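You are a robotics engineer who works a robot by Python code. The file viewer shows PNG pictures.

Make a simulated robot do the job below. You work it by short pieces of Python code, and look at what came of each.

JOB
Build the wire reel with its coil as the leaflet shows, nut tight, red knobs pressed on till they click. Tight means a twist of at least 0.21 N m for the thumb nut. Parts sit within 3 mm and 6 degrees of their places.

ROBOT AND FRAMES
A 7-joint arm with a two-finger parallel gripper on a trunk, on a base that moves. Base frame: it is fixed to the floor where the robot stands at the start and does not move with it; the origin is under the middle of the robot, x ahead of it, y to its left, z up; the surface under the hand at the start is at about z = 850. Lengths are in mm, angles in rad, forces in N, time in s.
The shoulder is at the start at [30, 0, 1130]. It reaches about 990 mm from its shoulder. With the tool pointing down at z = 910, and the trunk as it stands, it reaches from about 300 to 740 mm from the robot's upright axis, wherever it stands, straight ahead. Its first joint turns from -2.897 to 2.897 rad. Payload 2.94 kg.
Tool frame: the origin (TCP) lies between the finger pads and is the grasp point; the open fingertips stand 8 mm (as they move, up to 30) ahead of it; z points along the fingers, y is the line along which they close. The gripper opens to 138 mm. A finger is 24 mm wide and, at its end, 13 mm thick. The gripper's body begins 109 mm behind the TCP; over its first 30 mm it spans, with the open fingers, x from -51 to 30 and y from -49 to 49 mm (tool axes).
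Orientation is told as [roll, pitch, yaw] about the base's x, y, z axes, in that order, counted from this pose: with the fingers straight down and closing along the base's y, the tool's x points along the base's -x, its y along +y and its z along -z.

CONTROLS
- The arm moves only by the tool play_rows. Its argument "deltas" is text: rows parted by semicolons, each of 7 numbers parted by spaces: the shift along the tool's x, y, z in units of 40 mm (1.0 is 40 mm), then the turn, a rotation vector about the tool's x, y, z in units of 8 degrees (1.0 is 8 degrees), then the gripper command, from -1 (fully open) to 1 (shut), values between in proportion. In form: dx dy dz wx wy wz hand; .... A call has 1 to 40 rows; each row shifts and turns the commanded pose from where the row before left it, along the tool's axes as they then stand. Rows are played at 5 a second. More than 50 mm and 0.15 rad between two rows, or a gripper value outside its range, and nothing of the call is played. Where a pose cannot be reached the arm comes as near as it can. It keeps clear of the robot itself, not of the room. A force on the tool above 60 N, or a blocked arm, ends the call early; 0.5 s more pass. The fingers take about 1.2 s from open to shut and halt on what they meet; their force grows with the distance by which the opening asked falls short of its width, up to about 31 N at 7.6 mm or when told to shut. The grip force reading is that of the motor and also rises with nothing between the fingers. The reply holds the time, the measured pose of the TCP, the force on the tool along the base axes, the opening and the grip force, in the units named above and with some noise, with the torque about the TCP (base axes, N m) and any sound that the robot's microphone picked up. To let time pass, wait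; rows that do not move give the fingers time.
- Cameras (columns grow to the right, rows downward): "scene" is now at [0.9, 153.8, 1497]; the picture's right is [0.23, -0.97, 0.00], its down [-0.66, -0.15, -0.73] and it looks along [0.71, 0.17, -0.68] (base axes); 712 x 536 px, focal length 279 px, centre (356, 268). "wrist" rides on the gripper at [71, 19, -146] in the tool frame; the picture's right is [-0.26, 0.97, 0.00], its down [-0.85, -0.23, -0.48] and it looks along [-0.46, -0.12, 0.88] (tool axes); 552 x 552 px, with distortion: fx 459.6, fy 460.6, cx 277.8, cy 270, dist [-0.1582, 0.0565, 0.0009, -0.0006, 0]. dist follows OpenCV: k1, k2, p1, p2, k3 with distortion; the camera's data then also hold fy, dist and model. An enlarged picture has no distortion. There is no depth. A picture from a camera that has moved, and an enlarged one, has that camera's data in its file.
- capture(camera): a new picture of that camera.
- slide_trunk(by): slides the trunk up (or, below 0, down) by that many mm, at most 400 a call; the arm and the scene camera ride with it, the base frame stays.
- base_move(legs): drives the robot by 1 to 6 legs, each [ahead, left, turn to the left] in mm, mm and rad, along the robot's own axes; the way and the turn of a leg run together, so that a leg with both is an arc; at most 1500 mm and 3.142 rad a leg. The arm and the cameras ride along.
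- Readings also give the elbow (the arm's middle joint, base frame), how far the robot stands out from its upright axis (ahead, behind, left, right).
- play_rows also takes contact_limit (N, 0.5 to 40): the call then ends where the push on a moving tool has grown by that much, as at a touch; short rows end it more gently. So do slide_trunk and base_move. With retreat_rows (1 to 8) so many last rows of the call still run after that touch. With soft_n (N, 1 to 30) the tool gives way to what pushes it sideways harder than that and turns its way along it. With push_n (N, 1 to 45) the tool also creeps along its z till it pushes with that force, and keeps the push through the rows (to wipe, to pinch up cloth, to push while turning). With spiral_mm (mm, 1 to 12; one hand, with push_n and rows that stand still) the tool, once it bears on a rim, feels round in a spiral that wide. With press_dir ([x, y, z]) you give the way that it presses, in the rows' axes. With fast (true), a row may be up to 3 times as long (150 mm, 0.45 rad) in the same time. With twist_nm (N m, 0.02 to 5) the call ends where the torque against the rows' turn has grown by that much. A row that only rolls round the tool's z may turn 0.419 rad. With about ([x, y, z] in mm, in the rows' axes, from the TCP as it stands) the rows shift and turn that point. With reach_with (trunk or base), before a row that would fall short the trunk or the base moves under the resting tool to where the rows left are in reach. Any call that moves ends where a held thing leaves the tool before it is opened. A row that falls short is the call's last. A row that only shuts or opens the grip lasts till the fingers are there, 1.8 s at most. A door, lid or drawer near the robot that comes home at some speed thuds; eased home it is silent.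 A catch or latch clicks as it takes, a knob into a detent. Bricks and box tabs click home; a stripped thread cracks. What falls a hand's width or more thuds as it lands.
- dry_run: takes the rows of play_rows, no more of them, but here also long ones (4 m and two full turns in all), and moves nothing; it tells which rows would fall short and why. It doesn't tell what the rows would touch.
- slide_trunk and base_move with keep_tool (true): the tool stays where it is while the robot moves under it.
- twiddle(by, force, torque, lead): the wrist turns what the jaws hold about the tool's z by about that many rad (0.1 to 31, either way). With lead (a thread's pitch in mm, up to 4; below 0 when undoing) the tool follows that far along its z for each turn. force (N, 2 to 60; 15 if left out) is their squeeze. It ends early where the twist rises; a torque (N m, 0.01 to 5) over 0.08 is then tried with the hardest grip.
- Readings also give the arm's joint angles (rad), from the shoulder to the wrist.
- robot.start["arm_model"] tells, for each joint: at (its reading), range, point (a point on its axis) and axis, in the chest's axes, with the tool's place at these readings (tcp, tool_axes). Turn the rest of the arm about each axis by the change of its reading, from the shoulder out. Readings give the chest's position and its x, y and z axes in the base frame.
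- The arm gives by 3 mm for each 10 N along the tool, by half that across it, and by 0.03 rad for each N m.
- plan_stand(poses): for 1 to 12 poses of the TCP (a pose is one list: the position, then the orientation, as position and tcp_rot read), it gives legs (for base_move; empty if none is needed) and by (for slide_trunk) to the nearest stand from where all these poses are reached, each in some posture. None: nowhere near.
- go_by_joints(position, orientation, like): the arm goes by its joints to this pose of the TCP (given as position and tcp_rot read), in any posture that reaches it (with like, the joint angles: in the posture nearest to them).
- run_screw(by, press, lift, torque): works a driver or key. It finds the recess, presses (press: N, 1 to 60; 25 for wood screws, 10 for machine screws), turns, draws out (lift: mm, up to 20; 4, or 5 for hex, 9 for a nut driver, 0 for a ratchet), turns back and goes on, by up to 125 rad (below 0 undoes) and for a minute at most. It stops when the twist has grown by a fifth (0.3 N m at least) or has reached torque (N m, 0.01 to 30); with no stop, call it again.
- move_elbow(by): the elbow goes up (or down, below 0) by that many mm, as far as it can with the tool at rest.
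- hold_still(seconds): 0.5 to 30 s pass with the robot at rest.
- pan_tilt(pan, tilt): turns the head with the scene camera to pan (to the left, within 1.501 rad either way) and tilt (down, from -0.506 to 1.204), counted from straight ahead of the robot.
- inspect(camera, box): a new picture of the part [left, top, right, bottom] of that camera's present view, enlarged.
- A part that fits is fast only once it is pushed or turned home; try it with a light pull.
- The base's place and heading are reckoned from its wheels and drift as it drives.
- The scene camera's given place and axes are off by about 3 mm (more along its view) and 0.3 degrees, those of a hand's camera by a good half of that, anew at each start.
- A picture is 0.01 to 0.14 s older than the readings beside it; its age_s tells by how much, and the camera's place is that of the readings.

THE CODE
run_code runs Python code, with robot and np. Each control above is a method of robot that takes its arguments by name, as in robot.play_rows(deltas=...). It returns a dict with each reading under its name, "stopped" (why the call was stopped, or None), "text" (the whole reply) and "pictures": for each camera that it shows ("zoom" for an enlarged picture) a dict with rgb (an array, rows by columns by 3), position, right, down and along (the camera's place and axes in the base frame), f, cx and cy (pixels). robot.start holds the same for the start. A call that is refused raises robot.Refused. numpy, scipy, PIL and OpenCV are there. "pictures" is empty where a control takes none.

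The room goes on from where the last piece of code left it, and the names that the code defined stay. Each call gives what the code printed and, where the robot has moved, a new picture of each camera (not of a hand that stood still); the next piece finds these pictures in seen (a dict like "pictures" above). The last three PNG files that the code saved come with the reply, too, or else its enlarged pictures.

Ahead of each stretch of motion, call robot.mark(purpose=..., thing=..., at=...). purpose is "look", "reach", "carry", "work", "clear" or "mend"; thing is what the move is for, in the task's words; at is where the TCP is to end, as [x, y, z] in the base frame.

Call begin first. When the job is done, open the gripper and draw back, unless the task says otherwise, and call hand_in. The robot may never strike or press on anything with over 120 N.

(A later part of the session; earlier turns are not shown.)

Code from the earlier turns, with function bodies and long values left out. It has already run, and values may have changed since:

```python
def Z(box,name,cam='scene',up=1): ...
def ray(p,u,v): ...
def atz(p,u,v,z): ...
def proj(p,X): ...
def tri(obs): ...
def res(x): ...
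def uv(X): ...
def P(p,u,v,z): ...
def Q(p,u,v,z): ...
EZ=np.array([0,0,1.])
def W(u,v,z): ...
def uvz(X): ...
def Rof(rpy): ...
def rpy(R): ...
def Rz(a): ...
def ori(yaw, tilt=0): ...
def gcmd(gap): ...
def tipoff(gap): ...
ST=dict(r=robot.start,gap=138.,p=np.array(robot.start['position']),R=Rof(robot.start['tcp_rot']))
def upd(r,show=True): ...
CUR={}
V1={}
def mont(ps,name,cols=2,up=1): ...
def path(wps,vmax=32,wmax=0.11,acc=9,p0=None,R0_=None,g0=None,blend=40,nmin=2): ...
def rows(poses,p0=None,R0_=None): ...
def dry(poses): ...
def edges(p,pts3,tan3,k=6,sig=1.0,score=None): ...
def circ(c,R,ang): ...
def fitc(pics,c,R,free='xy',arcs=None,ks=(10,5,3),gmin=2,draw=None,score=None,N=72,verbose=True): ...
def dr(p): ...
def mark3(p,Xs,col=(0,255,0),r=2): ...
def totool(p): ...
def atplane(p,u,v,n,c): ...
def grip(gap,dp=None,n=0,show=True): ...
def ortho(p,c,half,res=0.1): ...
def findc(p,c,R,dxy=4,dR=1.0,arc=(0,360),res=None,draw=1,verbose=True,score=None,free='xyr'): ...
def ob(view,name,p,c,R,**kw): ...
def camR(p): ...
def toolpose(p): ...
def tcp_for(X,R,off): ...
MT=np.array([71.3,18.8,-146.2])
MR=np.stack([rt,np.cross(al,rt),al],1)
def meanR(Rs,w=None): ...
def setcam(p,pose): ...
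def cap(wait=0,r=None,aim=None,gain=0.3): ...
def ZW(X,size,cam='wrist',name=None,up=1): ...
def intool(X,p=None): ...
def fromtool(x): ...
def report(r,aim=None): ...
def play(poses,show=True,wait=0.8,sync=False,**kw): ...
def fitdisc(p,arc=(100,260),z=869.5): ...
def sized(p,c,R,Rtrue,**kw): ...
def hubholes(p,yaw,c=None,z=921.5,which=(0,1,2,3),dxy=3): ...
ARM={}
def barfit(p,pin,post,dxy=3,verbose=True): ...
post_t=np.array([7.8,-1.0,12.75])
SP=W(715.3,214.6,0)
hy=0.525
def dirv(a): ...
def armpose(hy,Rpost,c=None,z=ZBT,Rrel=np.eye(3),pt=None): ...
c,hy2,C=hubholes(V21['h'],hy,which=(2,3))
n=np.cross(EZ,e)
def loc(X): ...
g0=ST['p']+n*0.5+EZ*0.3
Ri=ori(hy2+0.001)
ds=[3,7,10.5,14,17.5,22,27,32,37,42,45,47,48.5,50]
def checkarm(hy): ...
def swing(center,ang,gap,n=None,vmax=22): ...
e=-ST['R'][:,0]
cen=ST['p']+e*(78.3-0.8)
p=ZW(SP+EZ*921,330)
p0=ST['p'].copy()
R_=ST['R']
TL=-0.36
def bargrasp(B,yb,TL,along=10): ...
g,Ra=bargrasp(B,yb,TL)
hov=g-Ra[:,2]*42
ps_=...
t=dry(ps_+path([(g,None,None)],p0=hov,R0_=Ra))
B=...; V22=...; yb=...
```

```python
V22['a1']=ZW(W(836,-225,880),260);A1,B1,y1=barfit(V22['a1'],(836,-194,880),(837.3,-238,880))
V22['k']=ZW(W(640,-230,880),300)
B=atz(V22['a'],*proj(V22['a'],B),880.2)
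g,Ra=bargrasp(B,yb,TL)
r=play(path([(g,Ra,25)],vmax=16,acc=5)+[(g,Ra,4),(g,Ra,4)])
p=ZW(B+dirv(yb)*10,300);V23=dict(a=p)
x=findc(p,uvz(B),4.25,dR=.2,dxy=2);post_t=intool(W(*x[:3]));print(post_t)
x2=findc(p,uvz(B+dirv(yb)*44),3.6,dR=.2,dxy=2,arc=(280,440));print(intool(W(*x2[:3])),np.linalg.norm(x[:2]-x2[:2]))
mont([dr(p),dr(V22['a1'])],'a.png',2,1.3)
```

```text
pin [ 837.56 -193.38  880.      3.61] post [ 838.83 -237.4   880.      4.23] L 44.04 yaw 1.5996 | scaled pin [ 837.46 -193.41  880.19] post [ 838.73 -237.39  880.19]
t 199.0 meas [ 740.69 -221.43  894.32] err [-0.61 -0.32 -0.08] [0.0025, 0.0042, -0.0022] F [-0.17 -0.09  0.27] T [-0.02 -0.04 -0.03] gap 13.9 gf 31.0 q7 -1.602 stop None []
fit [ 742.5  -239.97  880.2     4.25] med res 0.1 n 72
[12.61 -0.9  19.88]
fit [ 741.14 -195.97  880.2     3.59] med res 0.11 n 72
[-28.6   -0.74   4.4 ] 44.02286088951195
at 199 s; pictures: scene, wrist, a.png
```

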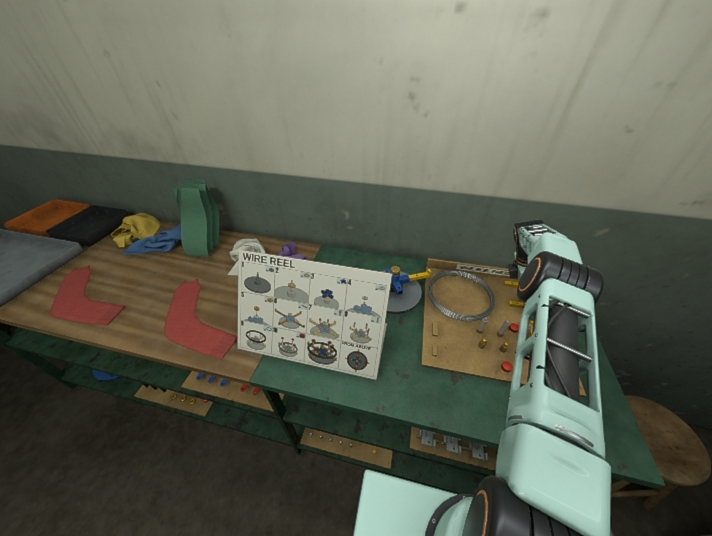

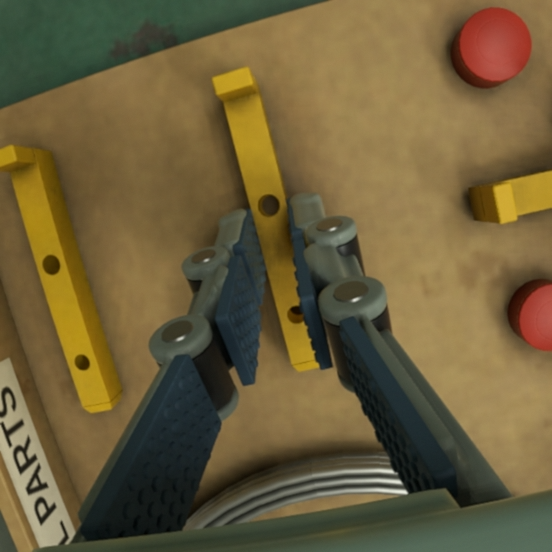

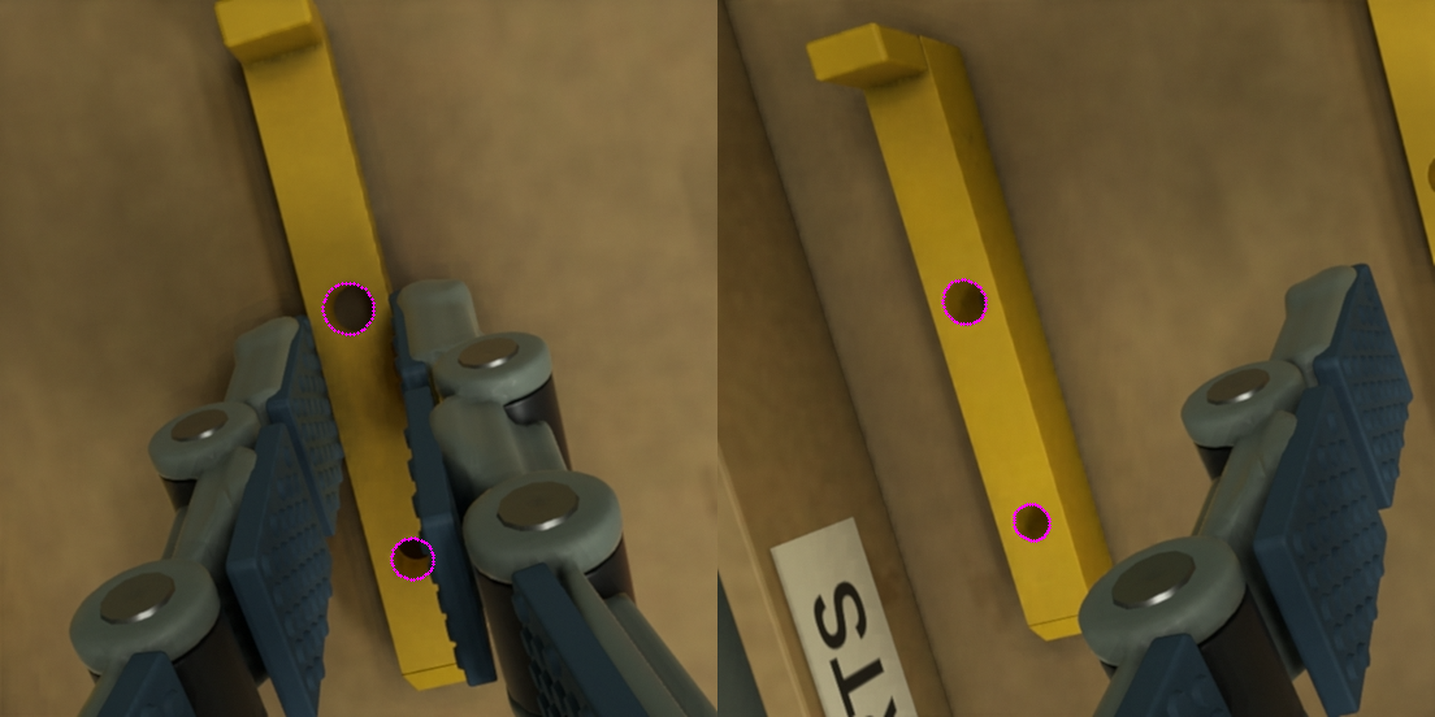

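```python
SP=W(715.6,215.0,0);hy=0.524
Rrel=ori(0).T@ori(0,TL)
g,Ri=armpose(hy,86+37.5+10,z=917.7,Rrel=Rrel)
robot.mark(purpose='carry',thing='arm',at=armpose(hy,86,Rrel=Rrel)[0].tolist())
p0=ST['p'].copy()
ps_=path([(p0+W(-8,12,75),ori(1.55,TL),4),(W(655,10,988),ori(0.95,TL),None),(g+W(-6,-12,30),ori(0.56,TL),None),(g,Ri,None)],vmax=30,wmax=.12,acc=7,blend=25)
t=dry(ps_)
r=play(ps_)
def prelook():
    Vx=dict(full=CUR['wrist']);Vx['m']=ZW(SP-dirv(hy)*55+EZ*918,130);Vx['a']=ZW(fromtool(post_t)+dirv(hy)*15,300);Vx['d']=ZW(W(690,214,869),500)
    return Vx
V24=prelook()
cd=fitdisc(V24['d'],arc=(100,160))
xh=findc(V24['m'],uvz(SP-dirv(hy)*42+EZ*921.3),3.6,dR=.15,dxy=3)
mont([dr(V24['m']),dr(V24['d'])],'a.png',2,1.4)
```

```text
20 every row is in reach
t 203.5 meas [614.72 158.64 929.61] err [-1.13  0.25 -2.26] [0.0008, 0.0014, 0.0036] F [-0.19  0.05  0.2 ] T [-0.   -0.04 -0.02] gap 13.9 gf 31.2 q7 -0.173 stop None []
disc [716.11 215.56 869.5   99.79] scaled [716.41 215.67 868.95]
fit [679.61 194.8  921.3    3.64] med res 0.13 n 68
at 203 s; pictures: scene, wrist, a.png
```

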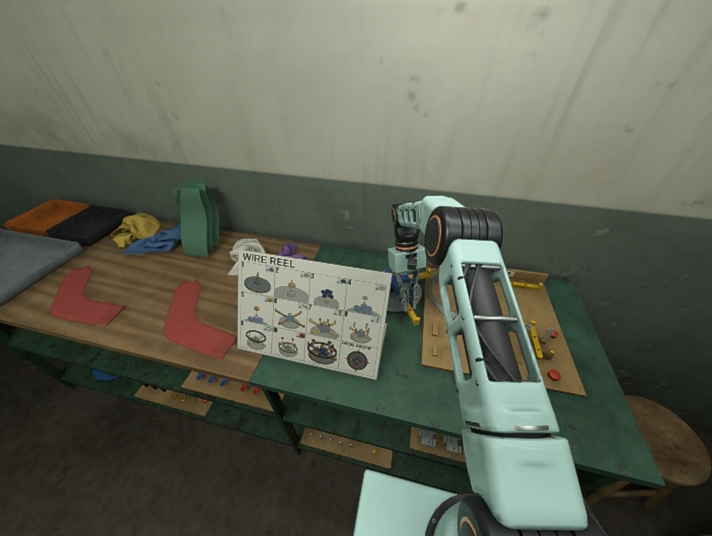

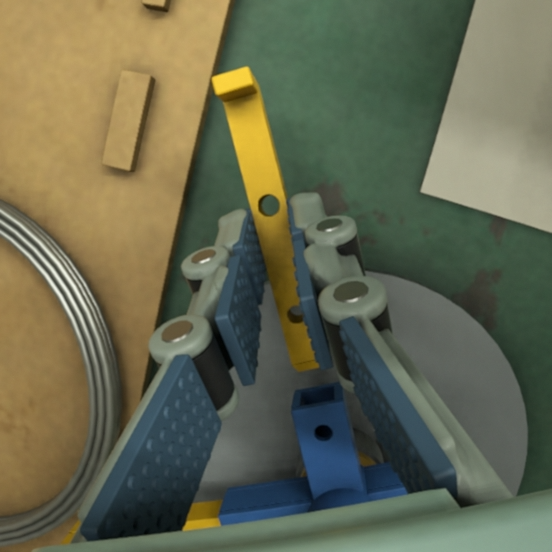

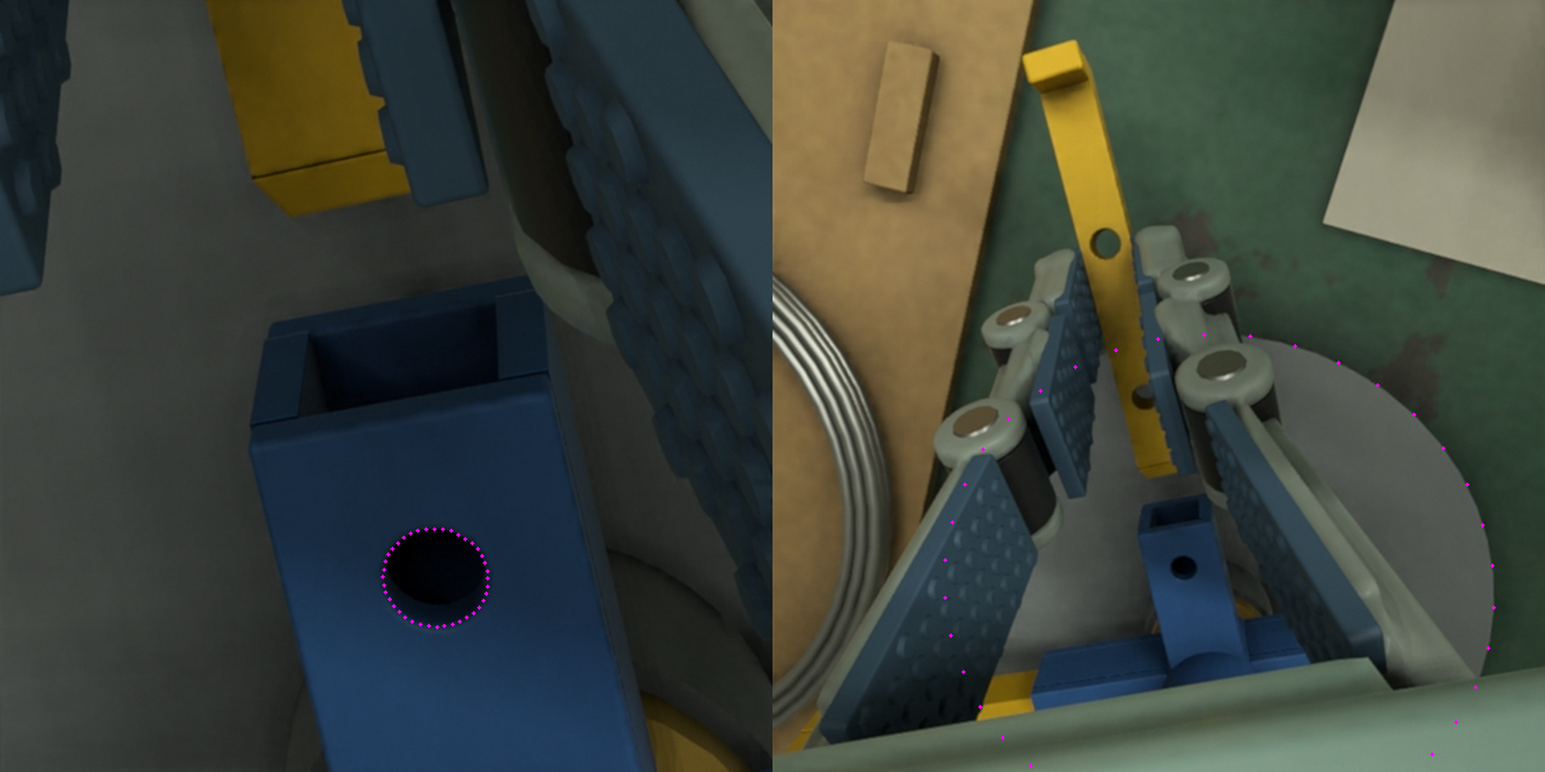

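```python
p=V24['m'];zt_=cd[2]+51.7
Hf=atz(p,*proj(p,W(*xh[:3])),zt_);d=uvz(cd-Hf);hy2=np.arctan2(d[1],d[0]);print('hole',uvz(Hf),np.hypot(*d[:2]),hy2)
d2=uvz(atz(p,329/1.4,770/1.4,zt_)-atz(p,251/1.4,447/1.4,zt_));print('edge yaw',np.arctan2(d2[1],d2[0]))
e=dirv(hy2);n=np.cross(EZ,e);C=cd*[1,1,0]+EZ*zt_
cL,cR=atz(p,251/1.4,447/1.4,zt_-.3),atz(p,553/1.4,392/1.4,zt_-.3);print('mouth',loc(cL),loc(cR))
Bp=fromtool(post_t);Ap=fromtool([-28.6,-0.74,4.4]);print('post',loc(Bp),'pin',loc(Ap),'nose corner',loc(atz(p,251/1.4,177/1.4,Ap[2])))
```

```text
hole [679.94 194.91 920.65] 41.974056550843784 0.5175428788643184
edge yaw 0.5094150163623496
mouth [-53.75 -10.44  -0.3 ] [-53.61  10.95  -0.3 ]
post [-135.23   -0.46   -4.74] pin [-91.21   0.11  -4.81] nose corner [-71.35  -6.52  -4.81]
at 203 s; pictures: none, as the robot has not moved
```

```python
def insert_arm(C,hy2,dyaw,Rrel,R_now,gap=4):
    ds=[d for d in np.r_[R_now-3,R_now-7,R_now-10.5,R_now-14,R_now-17.5,np.arange(R_now-22,91,-5),89.5,87.5,86,84.5]]
    ps=[]
    for d in ds:
        R=ori(hy2-dyaw)@Rrel;X=C*[1,1,0]-dirv(hy2)*d+EZ*(C[2]-3.6);ps.append((tcp_for(X,R,post_t),R,gap))
    robot.mark(purpose='work',thing='arm',at=ps[-1][0].tolist())
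    return play(ps,contact_limit=7)
r=insert_arm(C,0.516,0.0036,Rrel,135.2)
def checkarm2(hy):
    p=ZW(SP-dirv(hy)*62+EZ*920,260);b=findc(p,uvz(fromtool(post_t)),4.25,dR=.15,dxy=2.5,verbose=False)
    h=findc(p,uvz(fromtool(post_t)+dirv(hy)*44+EZ*3.6),3.6,dR=.1,dxy=2.5,arc=(np.degrees(hy)+180,np.degrees(hy)+360),verbose=False,free='xy')
    print('post hole to socket hole %.2f'%np.linalg.norm(b[:2]-h[:2]),intool(W(*b[:3]))-post_t);return p
p=checkarm2(hy2)
mont([dr(p),ZW(SP-dirv(hy)*45+EZ*920,92)],'a.png',2,1.3)
```

```text
t 206.6 meas [659.01 183.51 932.17] err [ 0.15 -0.47  0.95] [-0.0015, 0.0021, -0.0011] F [-1.58 -2.18 -0.9 ] T [-0.02  0.01 -0.01] gap 13.9 gf 30.9 q7 -0.194 stop None []
post hole to socket hole 43.81 [0.01 0.06 0.  ]
at 207 s; pictures: scene, wrist, a.png
```

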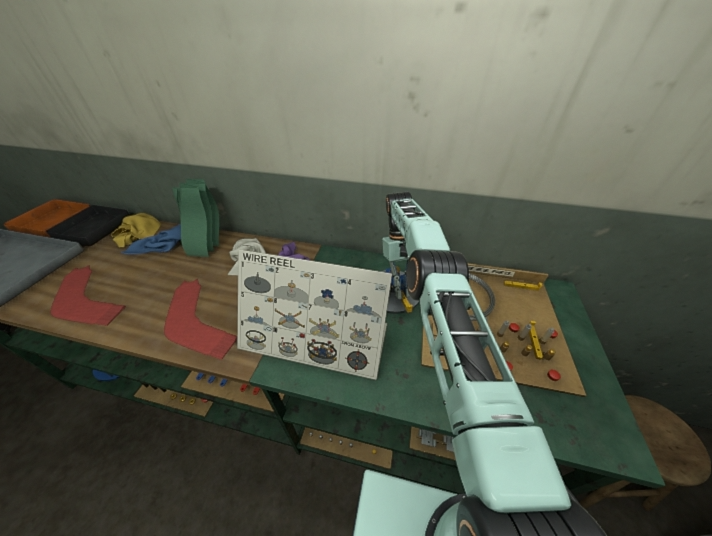

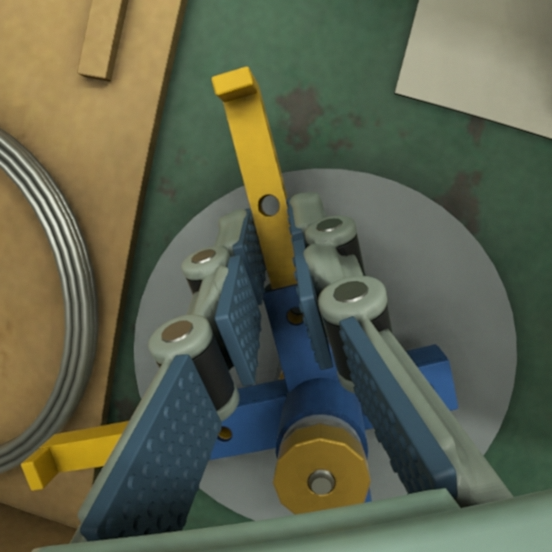

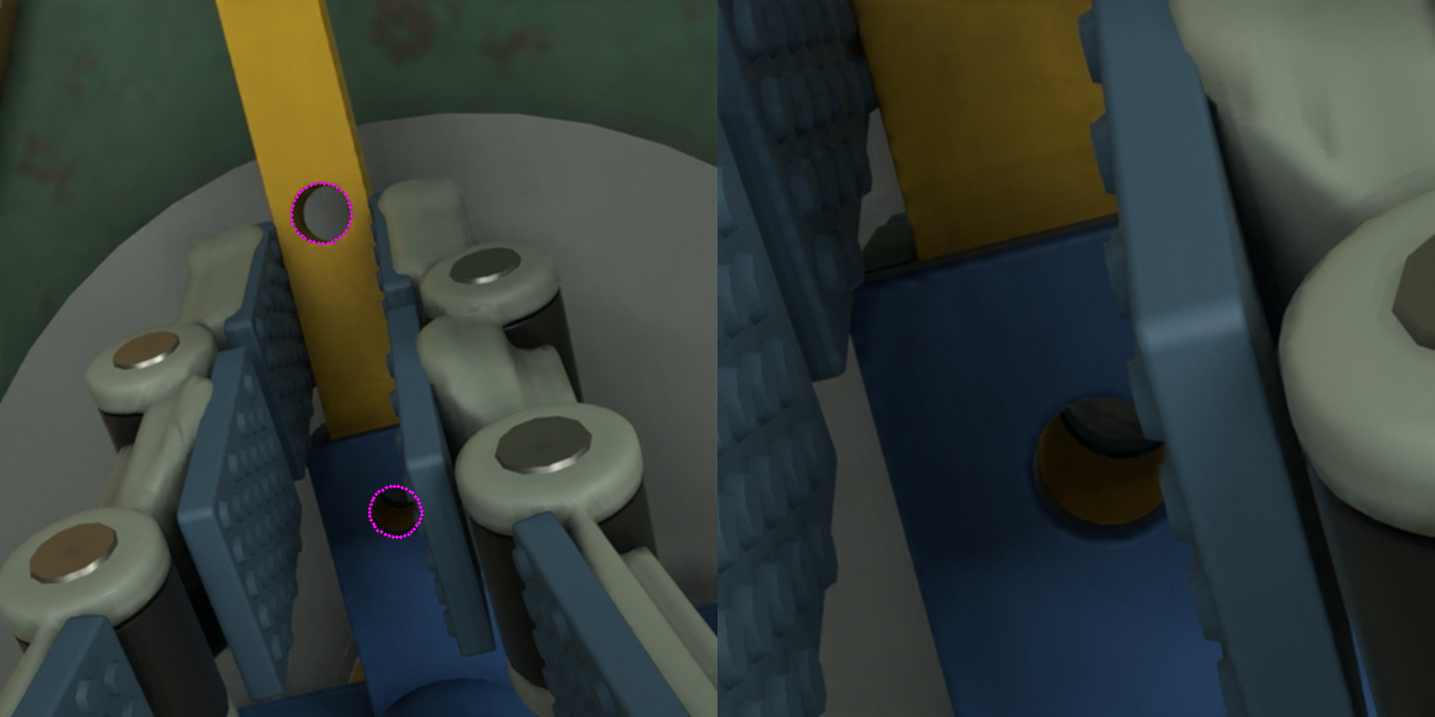

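```python
def do_swing(hy):
    e=dirv(hy);cen=ST['p']+ST['R']@(post_t-[0.45,-0.95,0])+e*(86-1.2);print(uvz(cen))
    ps_=swing(cen,np.pi/2,4);robot.mark(purpose='work',thing='hub',at=ps_[-1][0].tolist())
    t=dry(ps_)
    return play(ps_)
r=do_swing(0.516)
```

```text
[716.58 216.86 916.89]
15 every row is in reach
t 209.9 meas [750.21 158.7  932.44] err [ 0.76 -0.44  1.23] [-0.0054, 0.0031, 0.0027] F [-3.69 -0.72  0.  ] T [0.01 0.06 0.22] gap 13.9 gf 30.6 q7 -1.504 stop None []
at 210 s; pictures: scene, wrist
```

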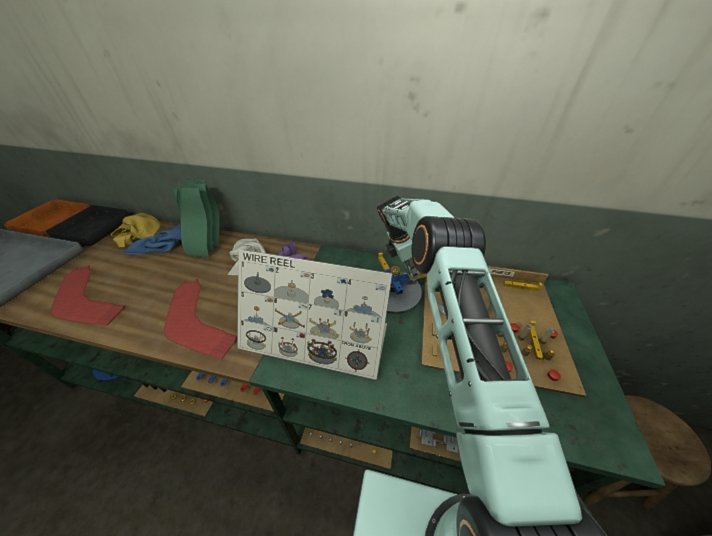

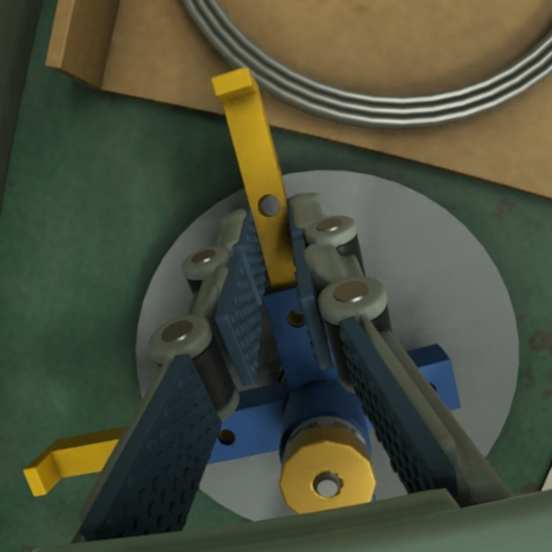

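```python
def tcam(p):
    q=dict(p);q['position']=MT-np.array([0.45,-0.95,0]);q['right'],q['down'],q['along']=MR.T;return q
q=tcam(V1['full'])
for gp,pts in[(138,[(86,271,-1),(115,321,-1),(465,176,1)]),(64.4,[(189,225,-1),(208,274,-1),(352,183,1)]),(52.5,[(204,221,-1),(221,269,-1),(335,187,1)]),(28,[(232,213,-1),(250,261,-1),(307,190,1)])]:
    print(gp,[atplane(q,u,v,[1,0,0],x) for (u,v,s),x in zip(pts,(12,-12,12))])
```

```text
138 [array([ 12.  , -71.  ,   1.76]), array([-12.  , -70.05,   2.17]), array([12.  , 69.6 ,  1.45])]
64.4 [array([ 12.  , -32.68,  21.39]), array([-12.  , -33.32,  23.52]), array([12.  , 33.03, 21.57])]
52.5 [array([ 12.  , -26.34,  21.42]), array([-12.  , -27.69,  25.24]), array([12.  , 26.42, 21.82])]
28 [array([ 12.  , -14.79,  22.16]), array([-12.  , -14.86,  26.11]), array([12.  , 15.68, 26.43])]
at 210 s; pictures: none, as the robot has not moved
```

```python
def tipz(gap): return 24.5-(79-np.sqrt(79**2-((gap-28)/2)**2))
p0=ST['p'].copy();R_=ST['R']
robot.mark(purpose='clear',thing='arm',at=(p0+EZ*50).tolist())
r=play([(p0+W(-0.5,0,0),R_,18),(p0+W(-0.5,0,0),R_,28)],wait=0,show=False)
def endgrasp(B,yb):
    Re=ori(yb-np.pi/2,0.53);X=B+dirv(yb)*9.75+dirv(yb-np.pi/2)*8-EZ*6.3
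    return tcp_for(X,Re,[0.45,-0.95,tipz(118)]),Re
g,Re=endgrasp(B1,y1);hov=g-Re[:,2]*45
robot.mark(purpose='reach',thing='arm',at=g.tolist())
ps_=path([(p0+W(-3,-3,55),R_,28),(W(745,-20,1000),ori(1.1,0.0),70),(g-Re[:,2]*95+W(0,25,0),ori(0.15,0.48),128),(hov,Re,136)],vmax=30,wmax=.13,acc=8,blend=25)
t=dry(ps_+path([(g,None,None)],p0=hov,R0_=Re))
if 'every row' in t:
    r=play(ps_);print(r['joint angles'],r['chest position'])
    V25=dict(full=CUR['wrist']);V25['a']=ZW(B1+dirv(y1)*10,330)
    A,B,yb=barfit(V25['a'],uvz(A1),uvz(B1))
    mont([dr(V25['a'])],'a.png',1,1.3)
```

```text
27 every row is in reach
t 216.2 meas [ 819.64 -227.89  922.67] err [ 0.84 -0.63  0.72] [0.0037, -0.001, 0.0003] F [0.27 0.24 0.4 ] T [ 0.01  0.04 -0.02] gap 135.6 gf 0.0 q7 -0.602 stop None []
[0.476, 1.257, 0.157, 0.867, 0.171, 0.55, -0.602] [26.3, 33.8, 1229.2]
pin [ 833.93 -190.89  880.19    2.89] post [ 841.52 -234.84  880.19    3.73] L 44.60 yaw 1.7419 | scaled pin [ 831.9  -191.18  881.96] post [ 839.39 -234.54  881.96]
at 216 s; pictures: scene, wrist, a.png
```

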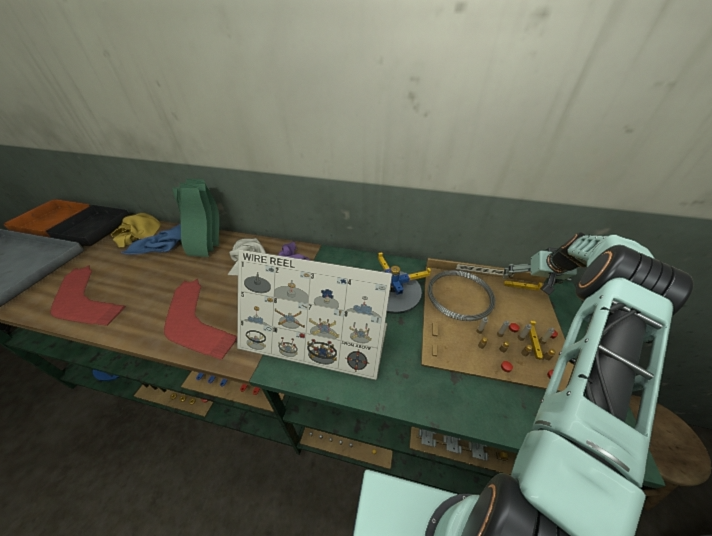

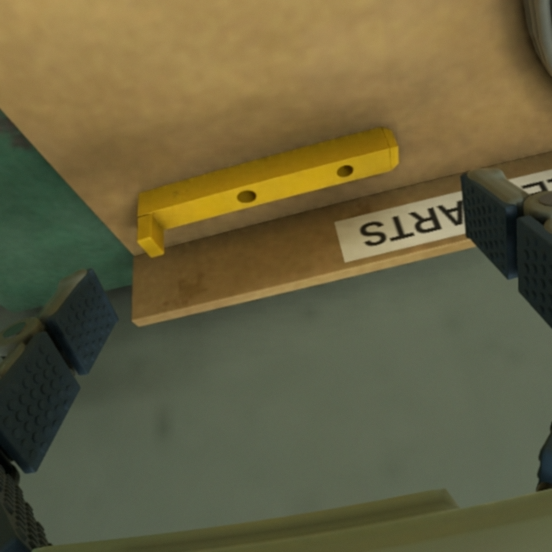

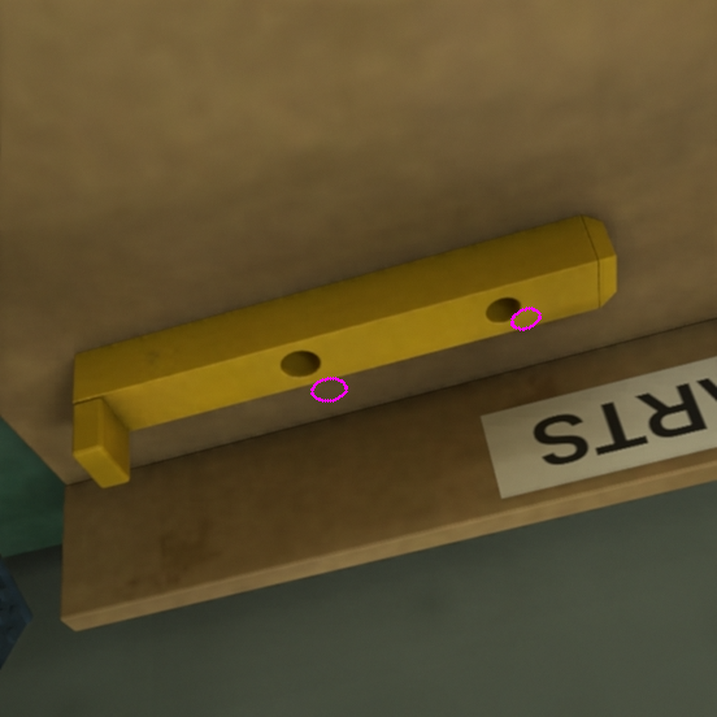

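```python
p=V25['a'];p.pop('dr')
A,B,yb=barfit(p,uvz(atz(p,503/1.3,309/1.3,880)),uvz(atz(p,300/1.3,363/1.3,880)),dxy=1.5)
print(uvz(A1),uvz(B1),ST['view'][0]-ST['meas'][0])
print([uvz(tri([(p,*proj(p,X)),(V22['a1'],*proj(V22['a1'],Y))])[0]) for X,Y in((A,A1),(B,B1))])
print([uvz(tri([(p,*proj(p,X)),(V1['arm1'],*proj(V1['arm1'],W(*Y[:3])))])[0]) for X,Y in((A,ARM['a1'][0]),(B,ARM['a1'][1]))])
print('lip foot',uvz(atz(p,350/1.3,413/1.3,B[2]-14)))
mont([dr(p)],'a.png',1,1.3)
```

```text
pin [ 829.91 -195.29  880.      3.5 ] post [ 831.36 -238.6   880.      4.1 ] L 43.34 yaw 1.6043 | scaled pin [ 832.16 -195.02  877.97] post [ 833.63 -239.    877.97]
[ 837.46 -193.41  880.19] [ 838.73 -237.39  880.19] [-0.68  0.28 -0.51]
[array([ 844.59, -192.55,  866.94]), array([ 844.94, -239.53,  868.26])]
[array([ 838.48, -195.  ,  874.35]), array([ 873.84, -245.58,  842.3 ])]
lip foot [ 871.83 -234.56  863.97]
at 216 s; pictures: a.png
```

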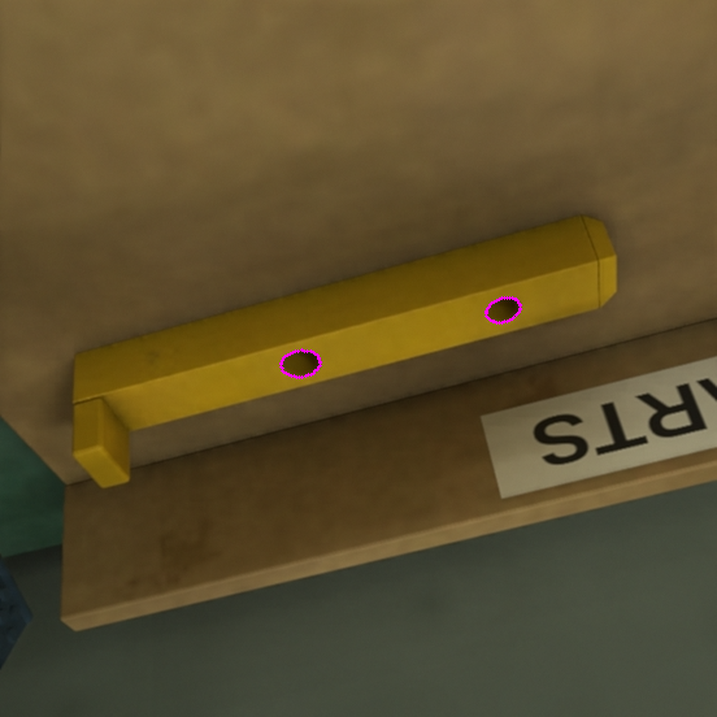

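```python
g,Re=endgrasp(B,yb)
r=play(path([(g,Re,132)],vmax=14,acc=5)+[(g,Re,122),(g,Re,110),(g,Re,110)])
p=ZW(B+dirv(yb)*10,460)
A2,B2,yb2=barfit(p,uvz(A),uvz(B),dxy=2.5)
mont([dr(p),ZW(B+dirv(yb)*10,70,'scene')],'a.png',2,1.3)
```

```text
t 218.8 meas [ 836.72 -228.63  882.04] err [ 0.34 -0.43  1.14] [0.0017, -0.0012, -0.0043] F [0.3  0.14 0.21] T [-0.01  0.01 -0.03] gap 117.0 gf 24.6 q7 -0.588 stop None []
pin [ 832.07 -194.9   877.97    3.48] post [ 833.73 -238.69  877.97    4.09] L 43.82 yaw 1.6085 | scaled pin [ 832.62 -194.83  877.59] post [ 834.28 -238.8   877.59]
at 219 s; pictures: scene, wrist, a.png
```

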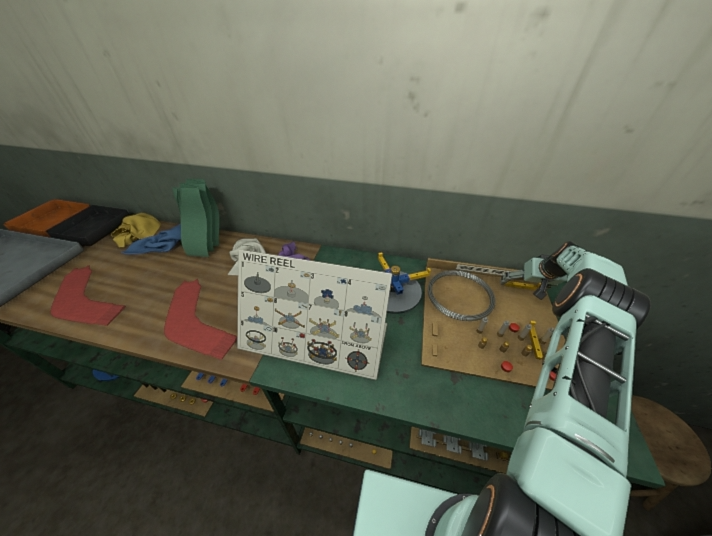

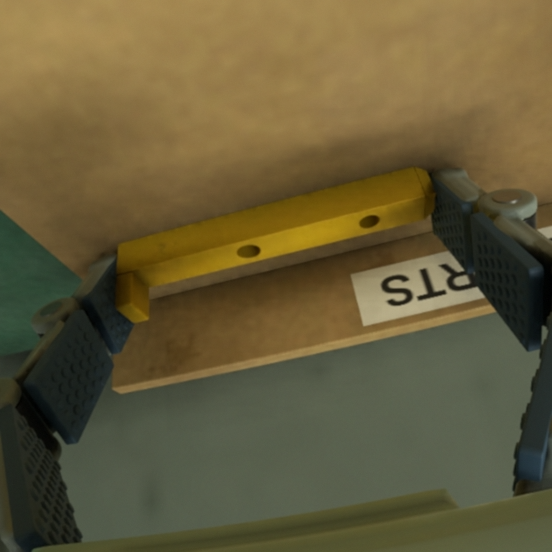

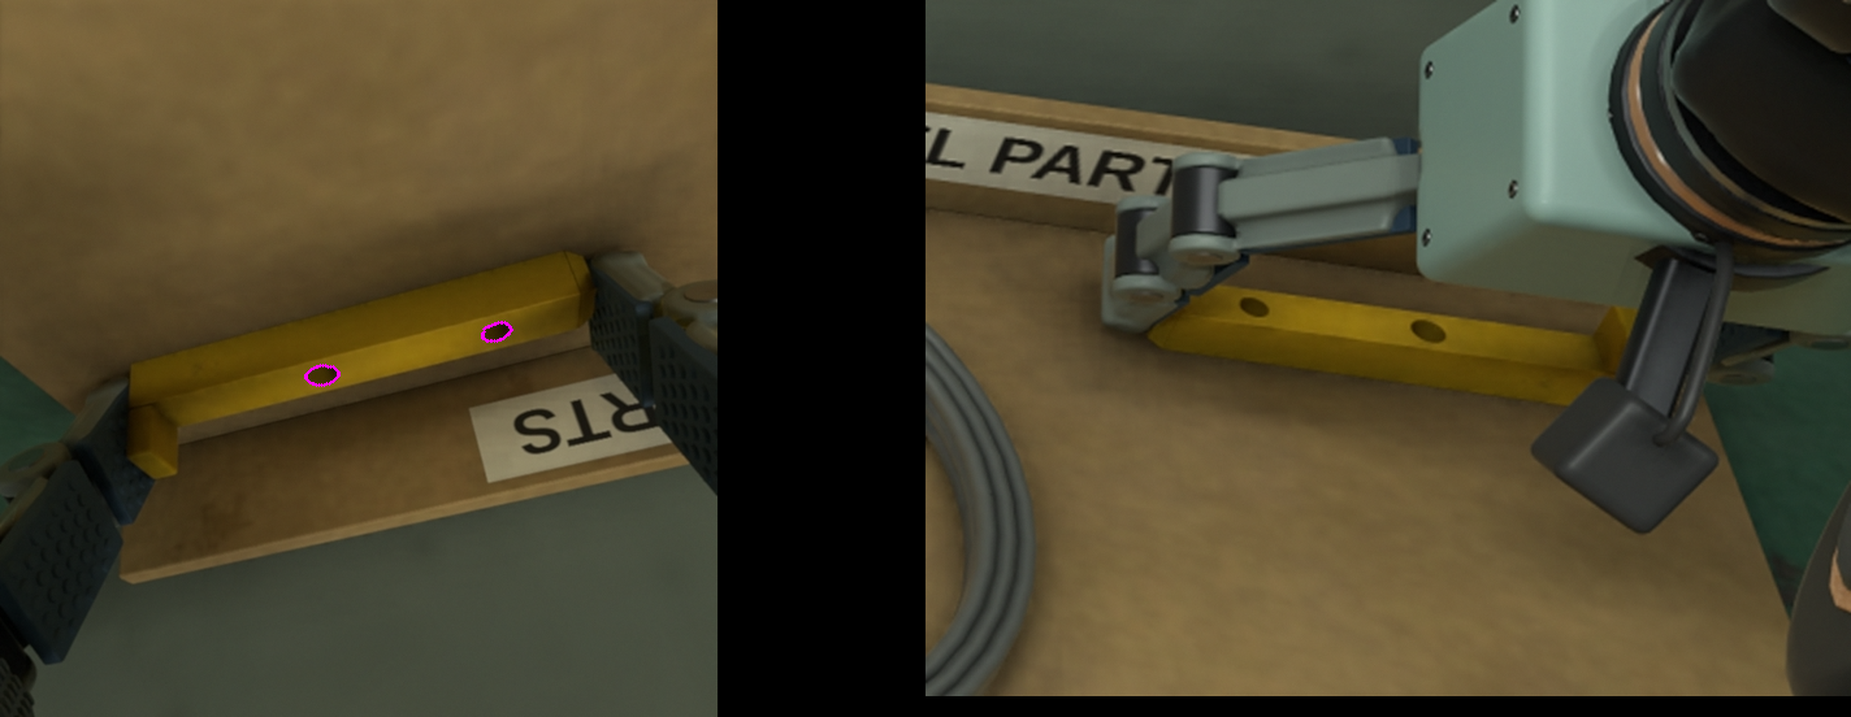

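```python
p0=ST['p'].copy();p1=p0+W(-124,-2,0.3)
robot.mark(purpose='carry',thing='arm',at=p1.tolist())
ps_=path([(p0+W(-8,0,10),Re,110),(p1+W(8,0,10),None,None),(p1+EZ*1.5,None,None)],vmax=22,acc=6,blend=10)+[(p1,Re,110)]
t=dry(ps_)
r=play(ps_);print(r['joint angles'])
Bn=B2+W(-124,-2,0)
p=ZW(Bn+dirv(yb)*10,460);A2,B2,yb2=barfit(p,uvz(Bn+dirv(yb)*44),uvz(Bn),dxy=2.5)
```

```text
10 every row is in reach
t 221.0 meas [ 712.9  -230.17  882.8 ] err [0.41 0.16 1.26] [-0.0025, 0.003, 0.002] F [-0.07  0.12  1.  ] T [ 0.05 -0.   -0.05] gap 117.0 gf 24.0 q7 -0.771 stop None []
[0.674, 1.096, 0.291, 1.407, 0.164, 0.22, -0.771]
pin [ 709.6  -196.68  877.59    3.5 ] post [ 711.44 -240.96  877.59    4.13] L 44.31 yaw 1.6122 | scaled pin [ 708.66 -196.82  878.26] post [ 710.48 -240.78  878.26]
at 221 s; pictures: scene, wrist, 377_zoom.png
```

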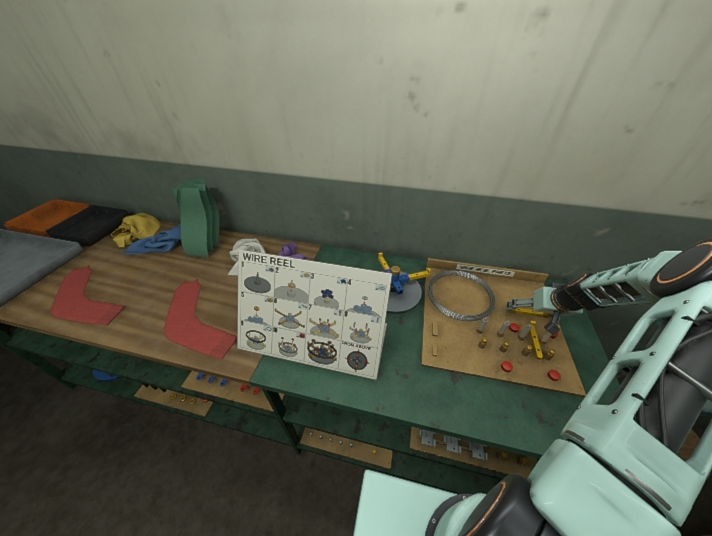

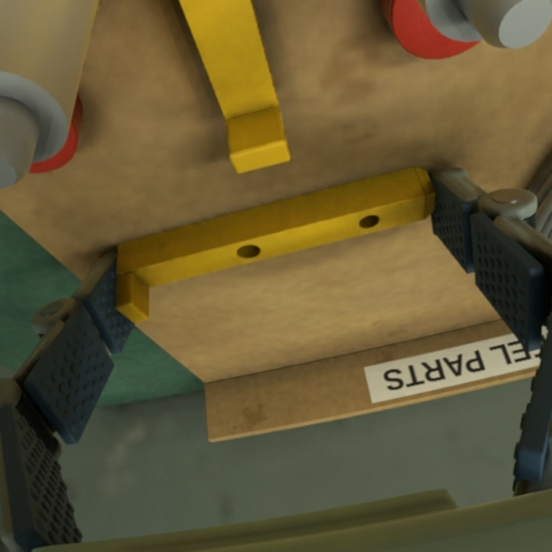

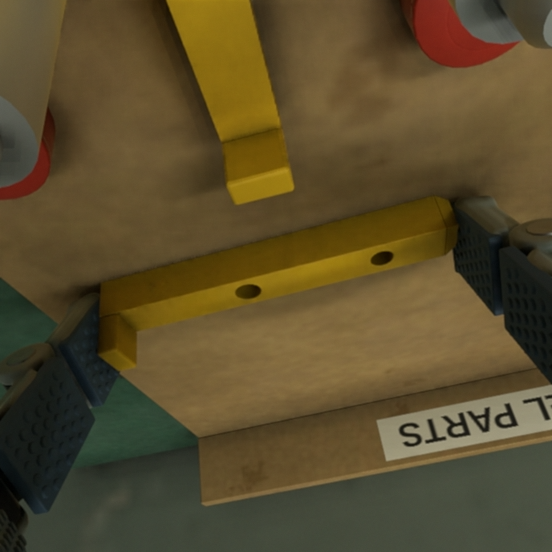

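```python
p0=ST['p'].copy()
r=play([(p0,Re,126),(p0,Re,133)],wait=0,show=False)
Ra=ori(yb2);hov=tcp_for(B2,Ra,[8,-0.95,56])
robot.mark(purpose='reach',thing='arm',at=(hov-EZ*43).tolist())
ps_=path([(p0+W(-4,0,44),ori(0.04,0.42),133),(hov+EZ*8,ori(0.8,0.15),80),(hov,Ra,30)],vmax=26,wmax=.14,acc=8,blend=15)
t=dry(ps_)
r=play(ps_);print(r['joint angles'])
p=ZW(B2+dirv(yb2)*10,300);A,B,yb=barfit(p,uvz(A2),uvz(B2),dxy=5)
mont([dr(p)],'a.png',1,1.2)
```

```text
16 every row is in reach
t 225.7 meas [ 708.28 -232.81  934.36] err [-0.92  0.01  0.1 ] [0.0012, -0.0018, -0.0018] F [-0.95 -0.9   1.1 ] T [0.   0.04 0.  ] gap 30.2 gf 0.1 q7 -1.902 stop None []
[0.483, 1.304, 0.29, 0.635, -0.295, 1.225, -1.902]
pin [ 712.48 -196.05  878.26    3.61] post [ 714.26 -240.26  878.26    4.26] L 44.24 yaw 1.6111 | scaled pin [ 712.37 -196.65  879.36] post [ 714.15 -240.61  879.36]
at 226 s; pictures: scene, wrist, a.png
```

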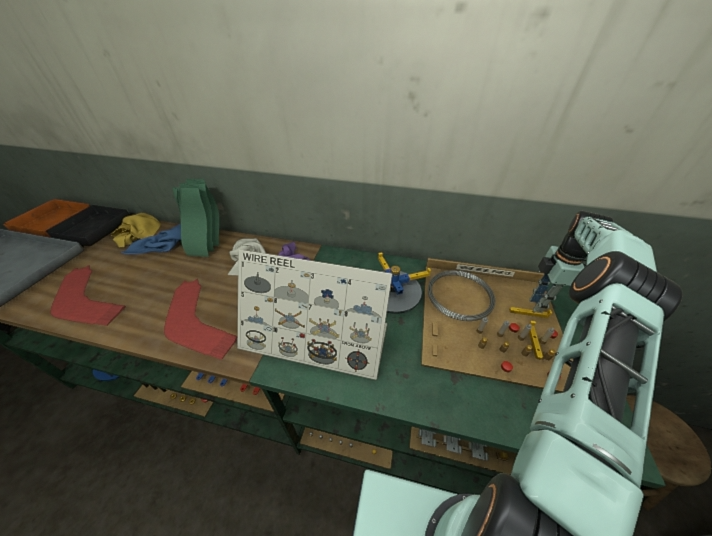

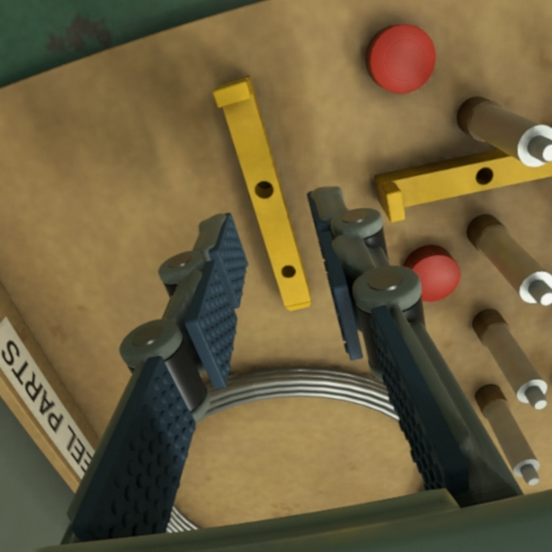

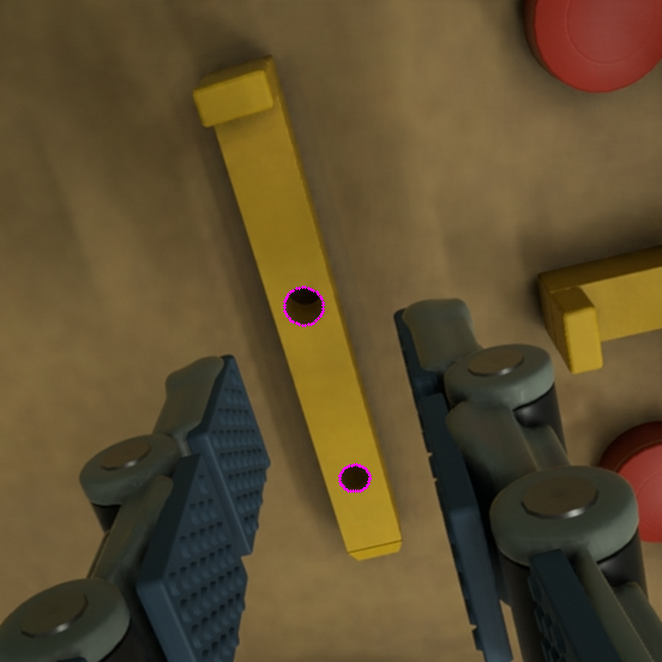

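```python
Ra=ori(yb);g=tcp_for(B,Ra,[8,-0.95,12.7])
ps_=path([(g,Ra,26)],vmax=16,acc=5)+[(g,Ra,4),(g,Ra,4)];dry(ps_)
r=play(ps_)
p=ZW(fromtool([0,0,13]),300)
x=findc(p,uvz(B),4.25,dR=.15,dxy=2);post_t=intool(W(*x[:3]));print(post_t)
if 13<r['finger_gap']<14.6:
    hy=0.52;g,Ri=armpose(hy,86+37.5+10,z=917.7)
    robot.mark(purpose='carry',thing='arm',at=armpose(hy,86)[0].tolist())
    p0=ST['p'].copy()
    r=play(path([(p0+W(-10,8,75),ori(1.55),4),(W(640,10,985),ori(0.95),None),(g+W(-6,-12,28),ori(0.56),None),(g,Ri,None)],vmax=30,wmax=.12,acc=7,blend=25))
    def measure_socket(hy,pin_arc=None):
        Vx=prelook();Vx['h']=ZW(SP+EZ*921,260)
        c,hy2,C=hubholes(Vx['h'],hy,which=(2,3));cd=fitdisc(Vx['d'],arc=(100,160))
        e=dirv(hy2);n=np.cross(EZ,e);L=lambda X:np.array([(X-C)@e,(X-C)@n,X[2]-C[2]])
        Bp=findc(Vx['a'],uvz(fromtool(post_t)),4.25,dR=.15,dxy=1.5,verbose=False);Ap=findc(Vx['a'],uvz(fromtool(post_t)+dirv(hy)*44),3.6,dR=.1,dxy=1.5,arc=(190,400),free='xy',verbose=False)
        print('post',L(W(*Bp[:3])),'pin',L(W(*Ap[:3])),intool(W(*Bp[:3])),intool(W(*Ap[:3])))
        mont([dr(Vx['a']),dr(Vx['h']),Vx['m']],'a.png',3);return C,hy2,cd,Vx
    C,hy2,cd,V26=measure_socket(hy)
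```

```text
7 every row is in reach
t 228.3 meas [ 712.23 -233.8   891.39] err [-0.64 -1.15 -0.67] [0.002, -0.0012, -0.0006] F [-0.19 -0.26  0.4 ] T [0.   0.01 0.02] gap 13.9 gf 28.7 q7 -1.913 stop None []
fit [ 713.9  -240.21  879.36    4.32] med res 0.15 n 72
[ 7.26 -0.92 12.49]
t 232.7 meas [606.99 152.25 929.99] err [ 1.4  -0.83 -0.2 ] [0.0014, -0.0004, -0.0029] F [-0.44  0.32 -0.5 ] T [ 0.01 -0.03 -0.04] gap 13.9 gf 28.3 q7 -0.244 stop None []
hub c [714.6  214.62] R 41.82 yaw 0.5452 res 0.00 scaled [715.38 214.97 920.84]
disc [714.5  214.59 869.5   99.95] scaled [714.66 214.66 869.32]
post [-133.28    2.86   -3.2 ] pin [-89.13   1.52  -3.2 ] [ 7.53 -0.92 12.49] [-36.64  -1.12  12.51]
at 233 s; pictures: scene, wrist, a.png
```

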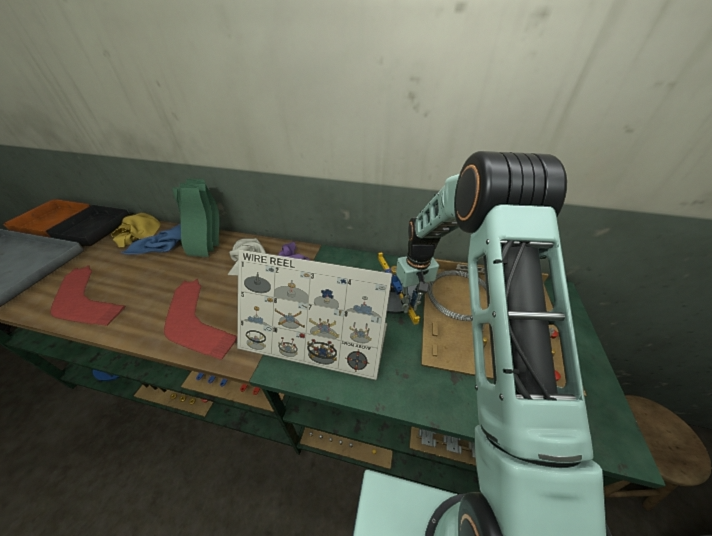

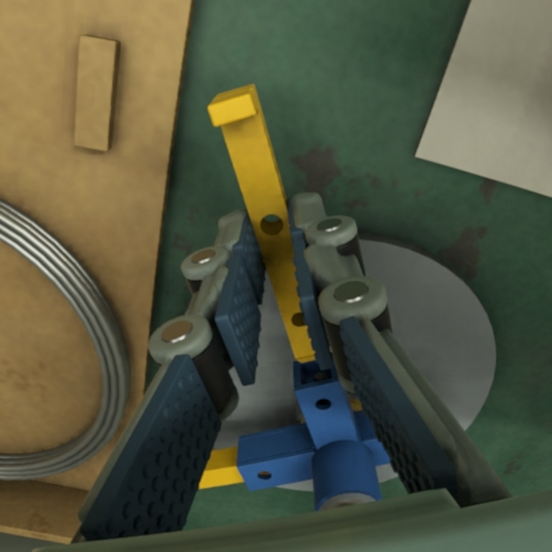

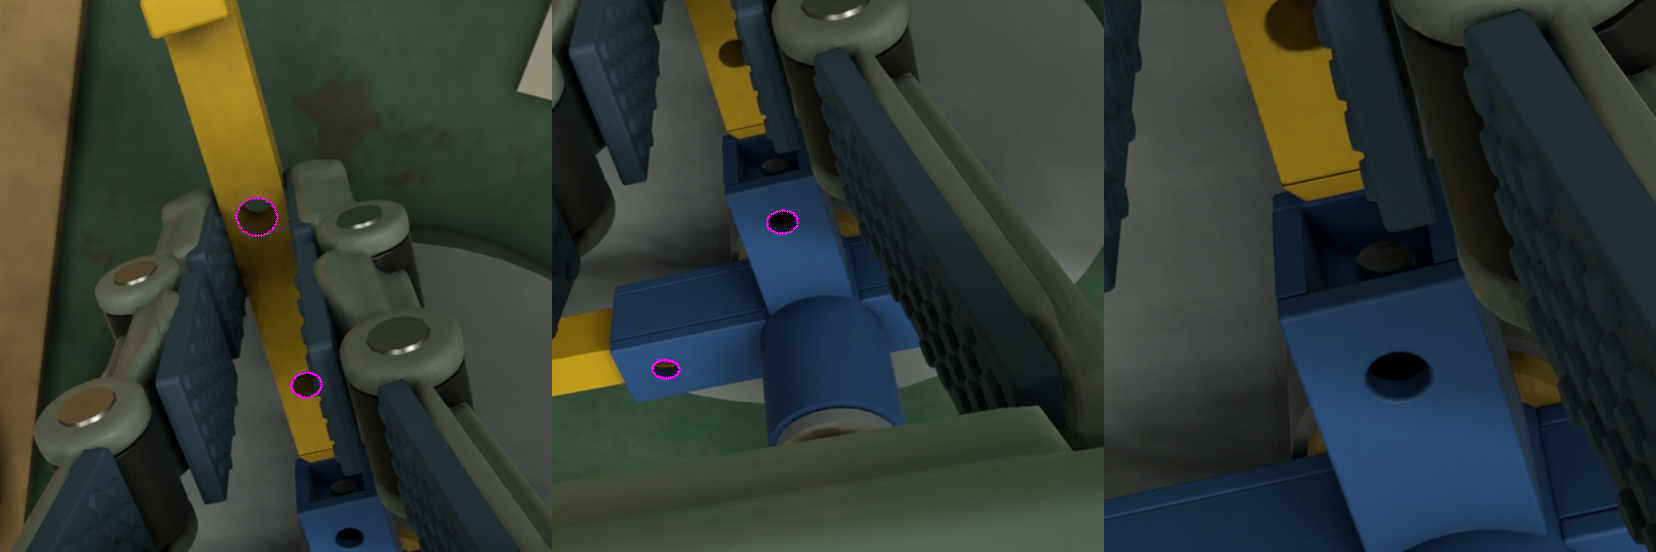

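```python
post_t=np.array([7.5,-0.92,12.4])
r=insert_arm(W(715.1,214.85,921.1),0.545,-0.002,np.eye(3),133.0)
p=checkarm2(0.545)
mont([dr(p),ZW(SP-dirv(hy)*45+EZ*920,92)],'a.png',2,1.3)
```

```text
t 235.6 meas [648.21 175.69 929.28] err [-0.56 -0.04 -0.62] [0.0013, -0.0013, 0.0028] F [-0.15 -0.99  0.1 ] T [-0.01  0.04 -0.01] gap 13.9 gf 27.8 q7 -0.258 stop None []
post hole to socket hole 44.27 [ 0.02 -0.   -0.  ]
at 236 s; pictures: scene, wrist, a.png
```

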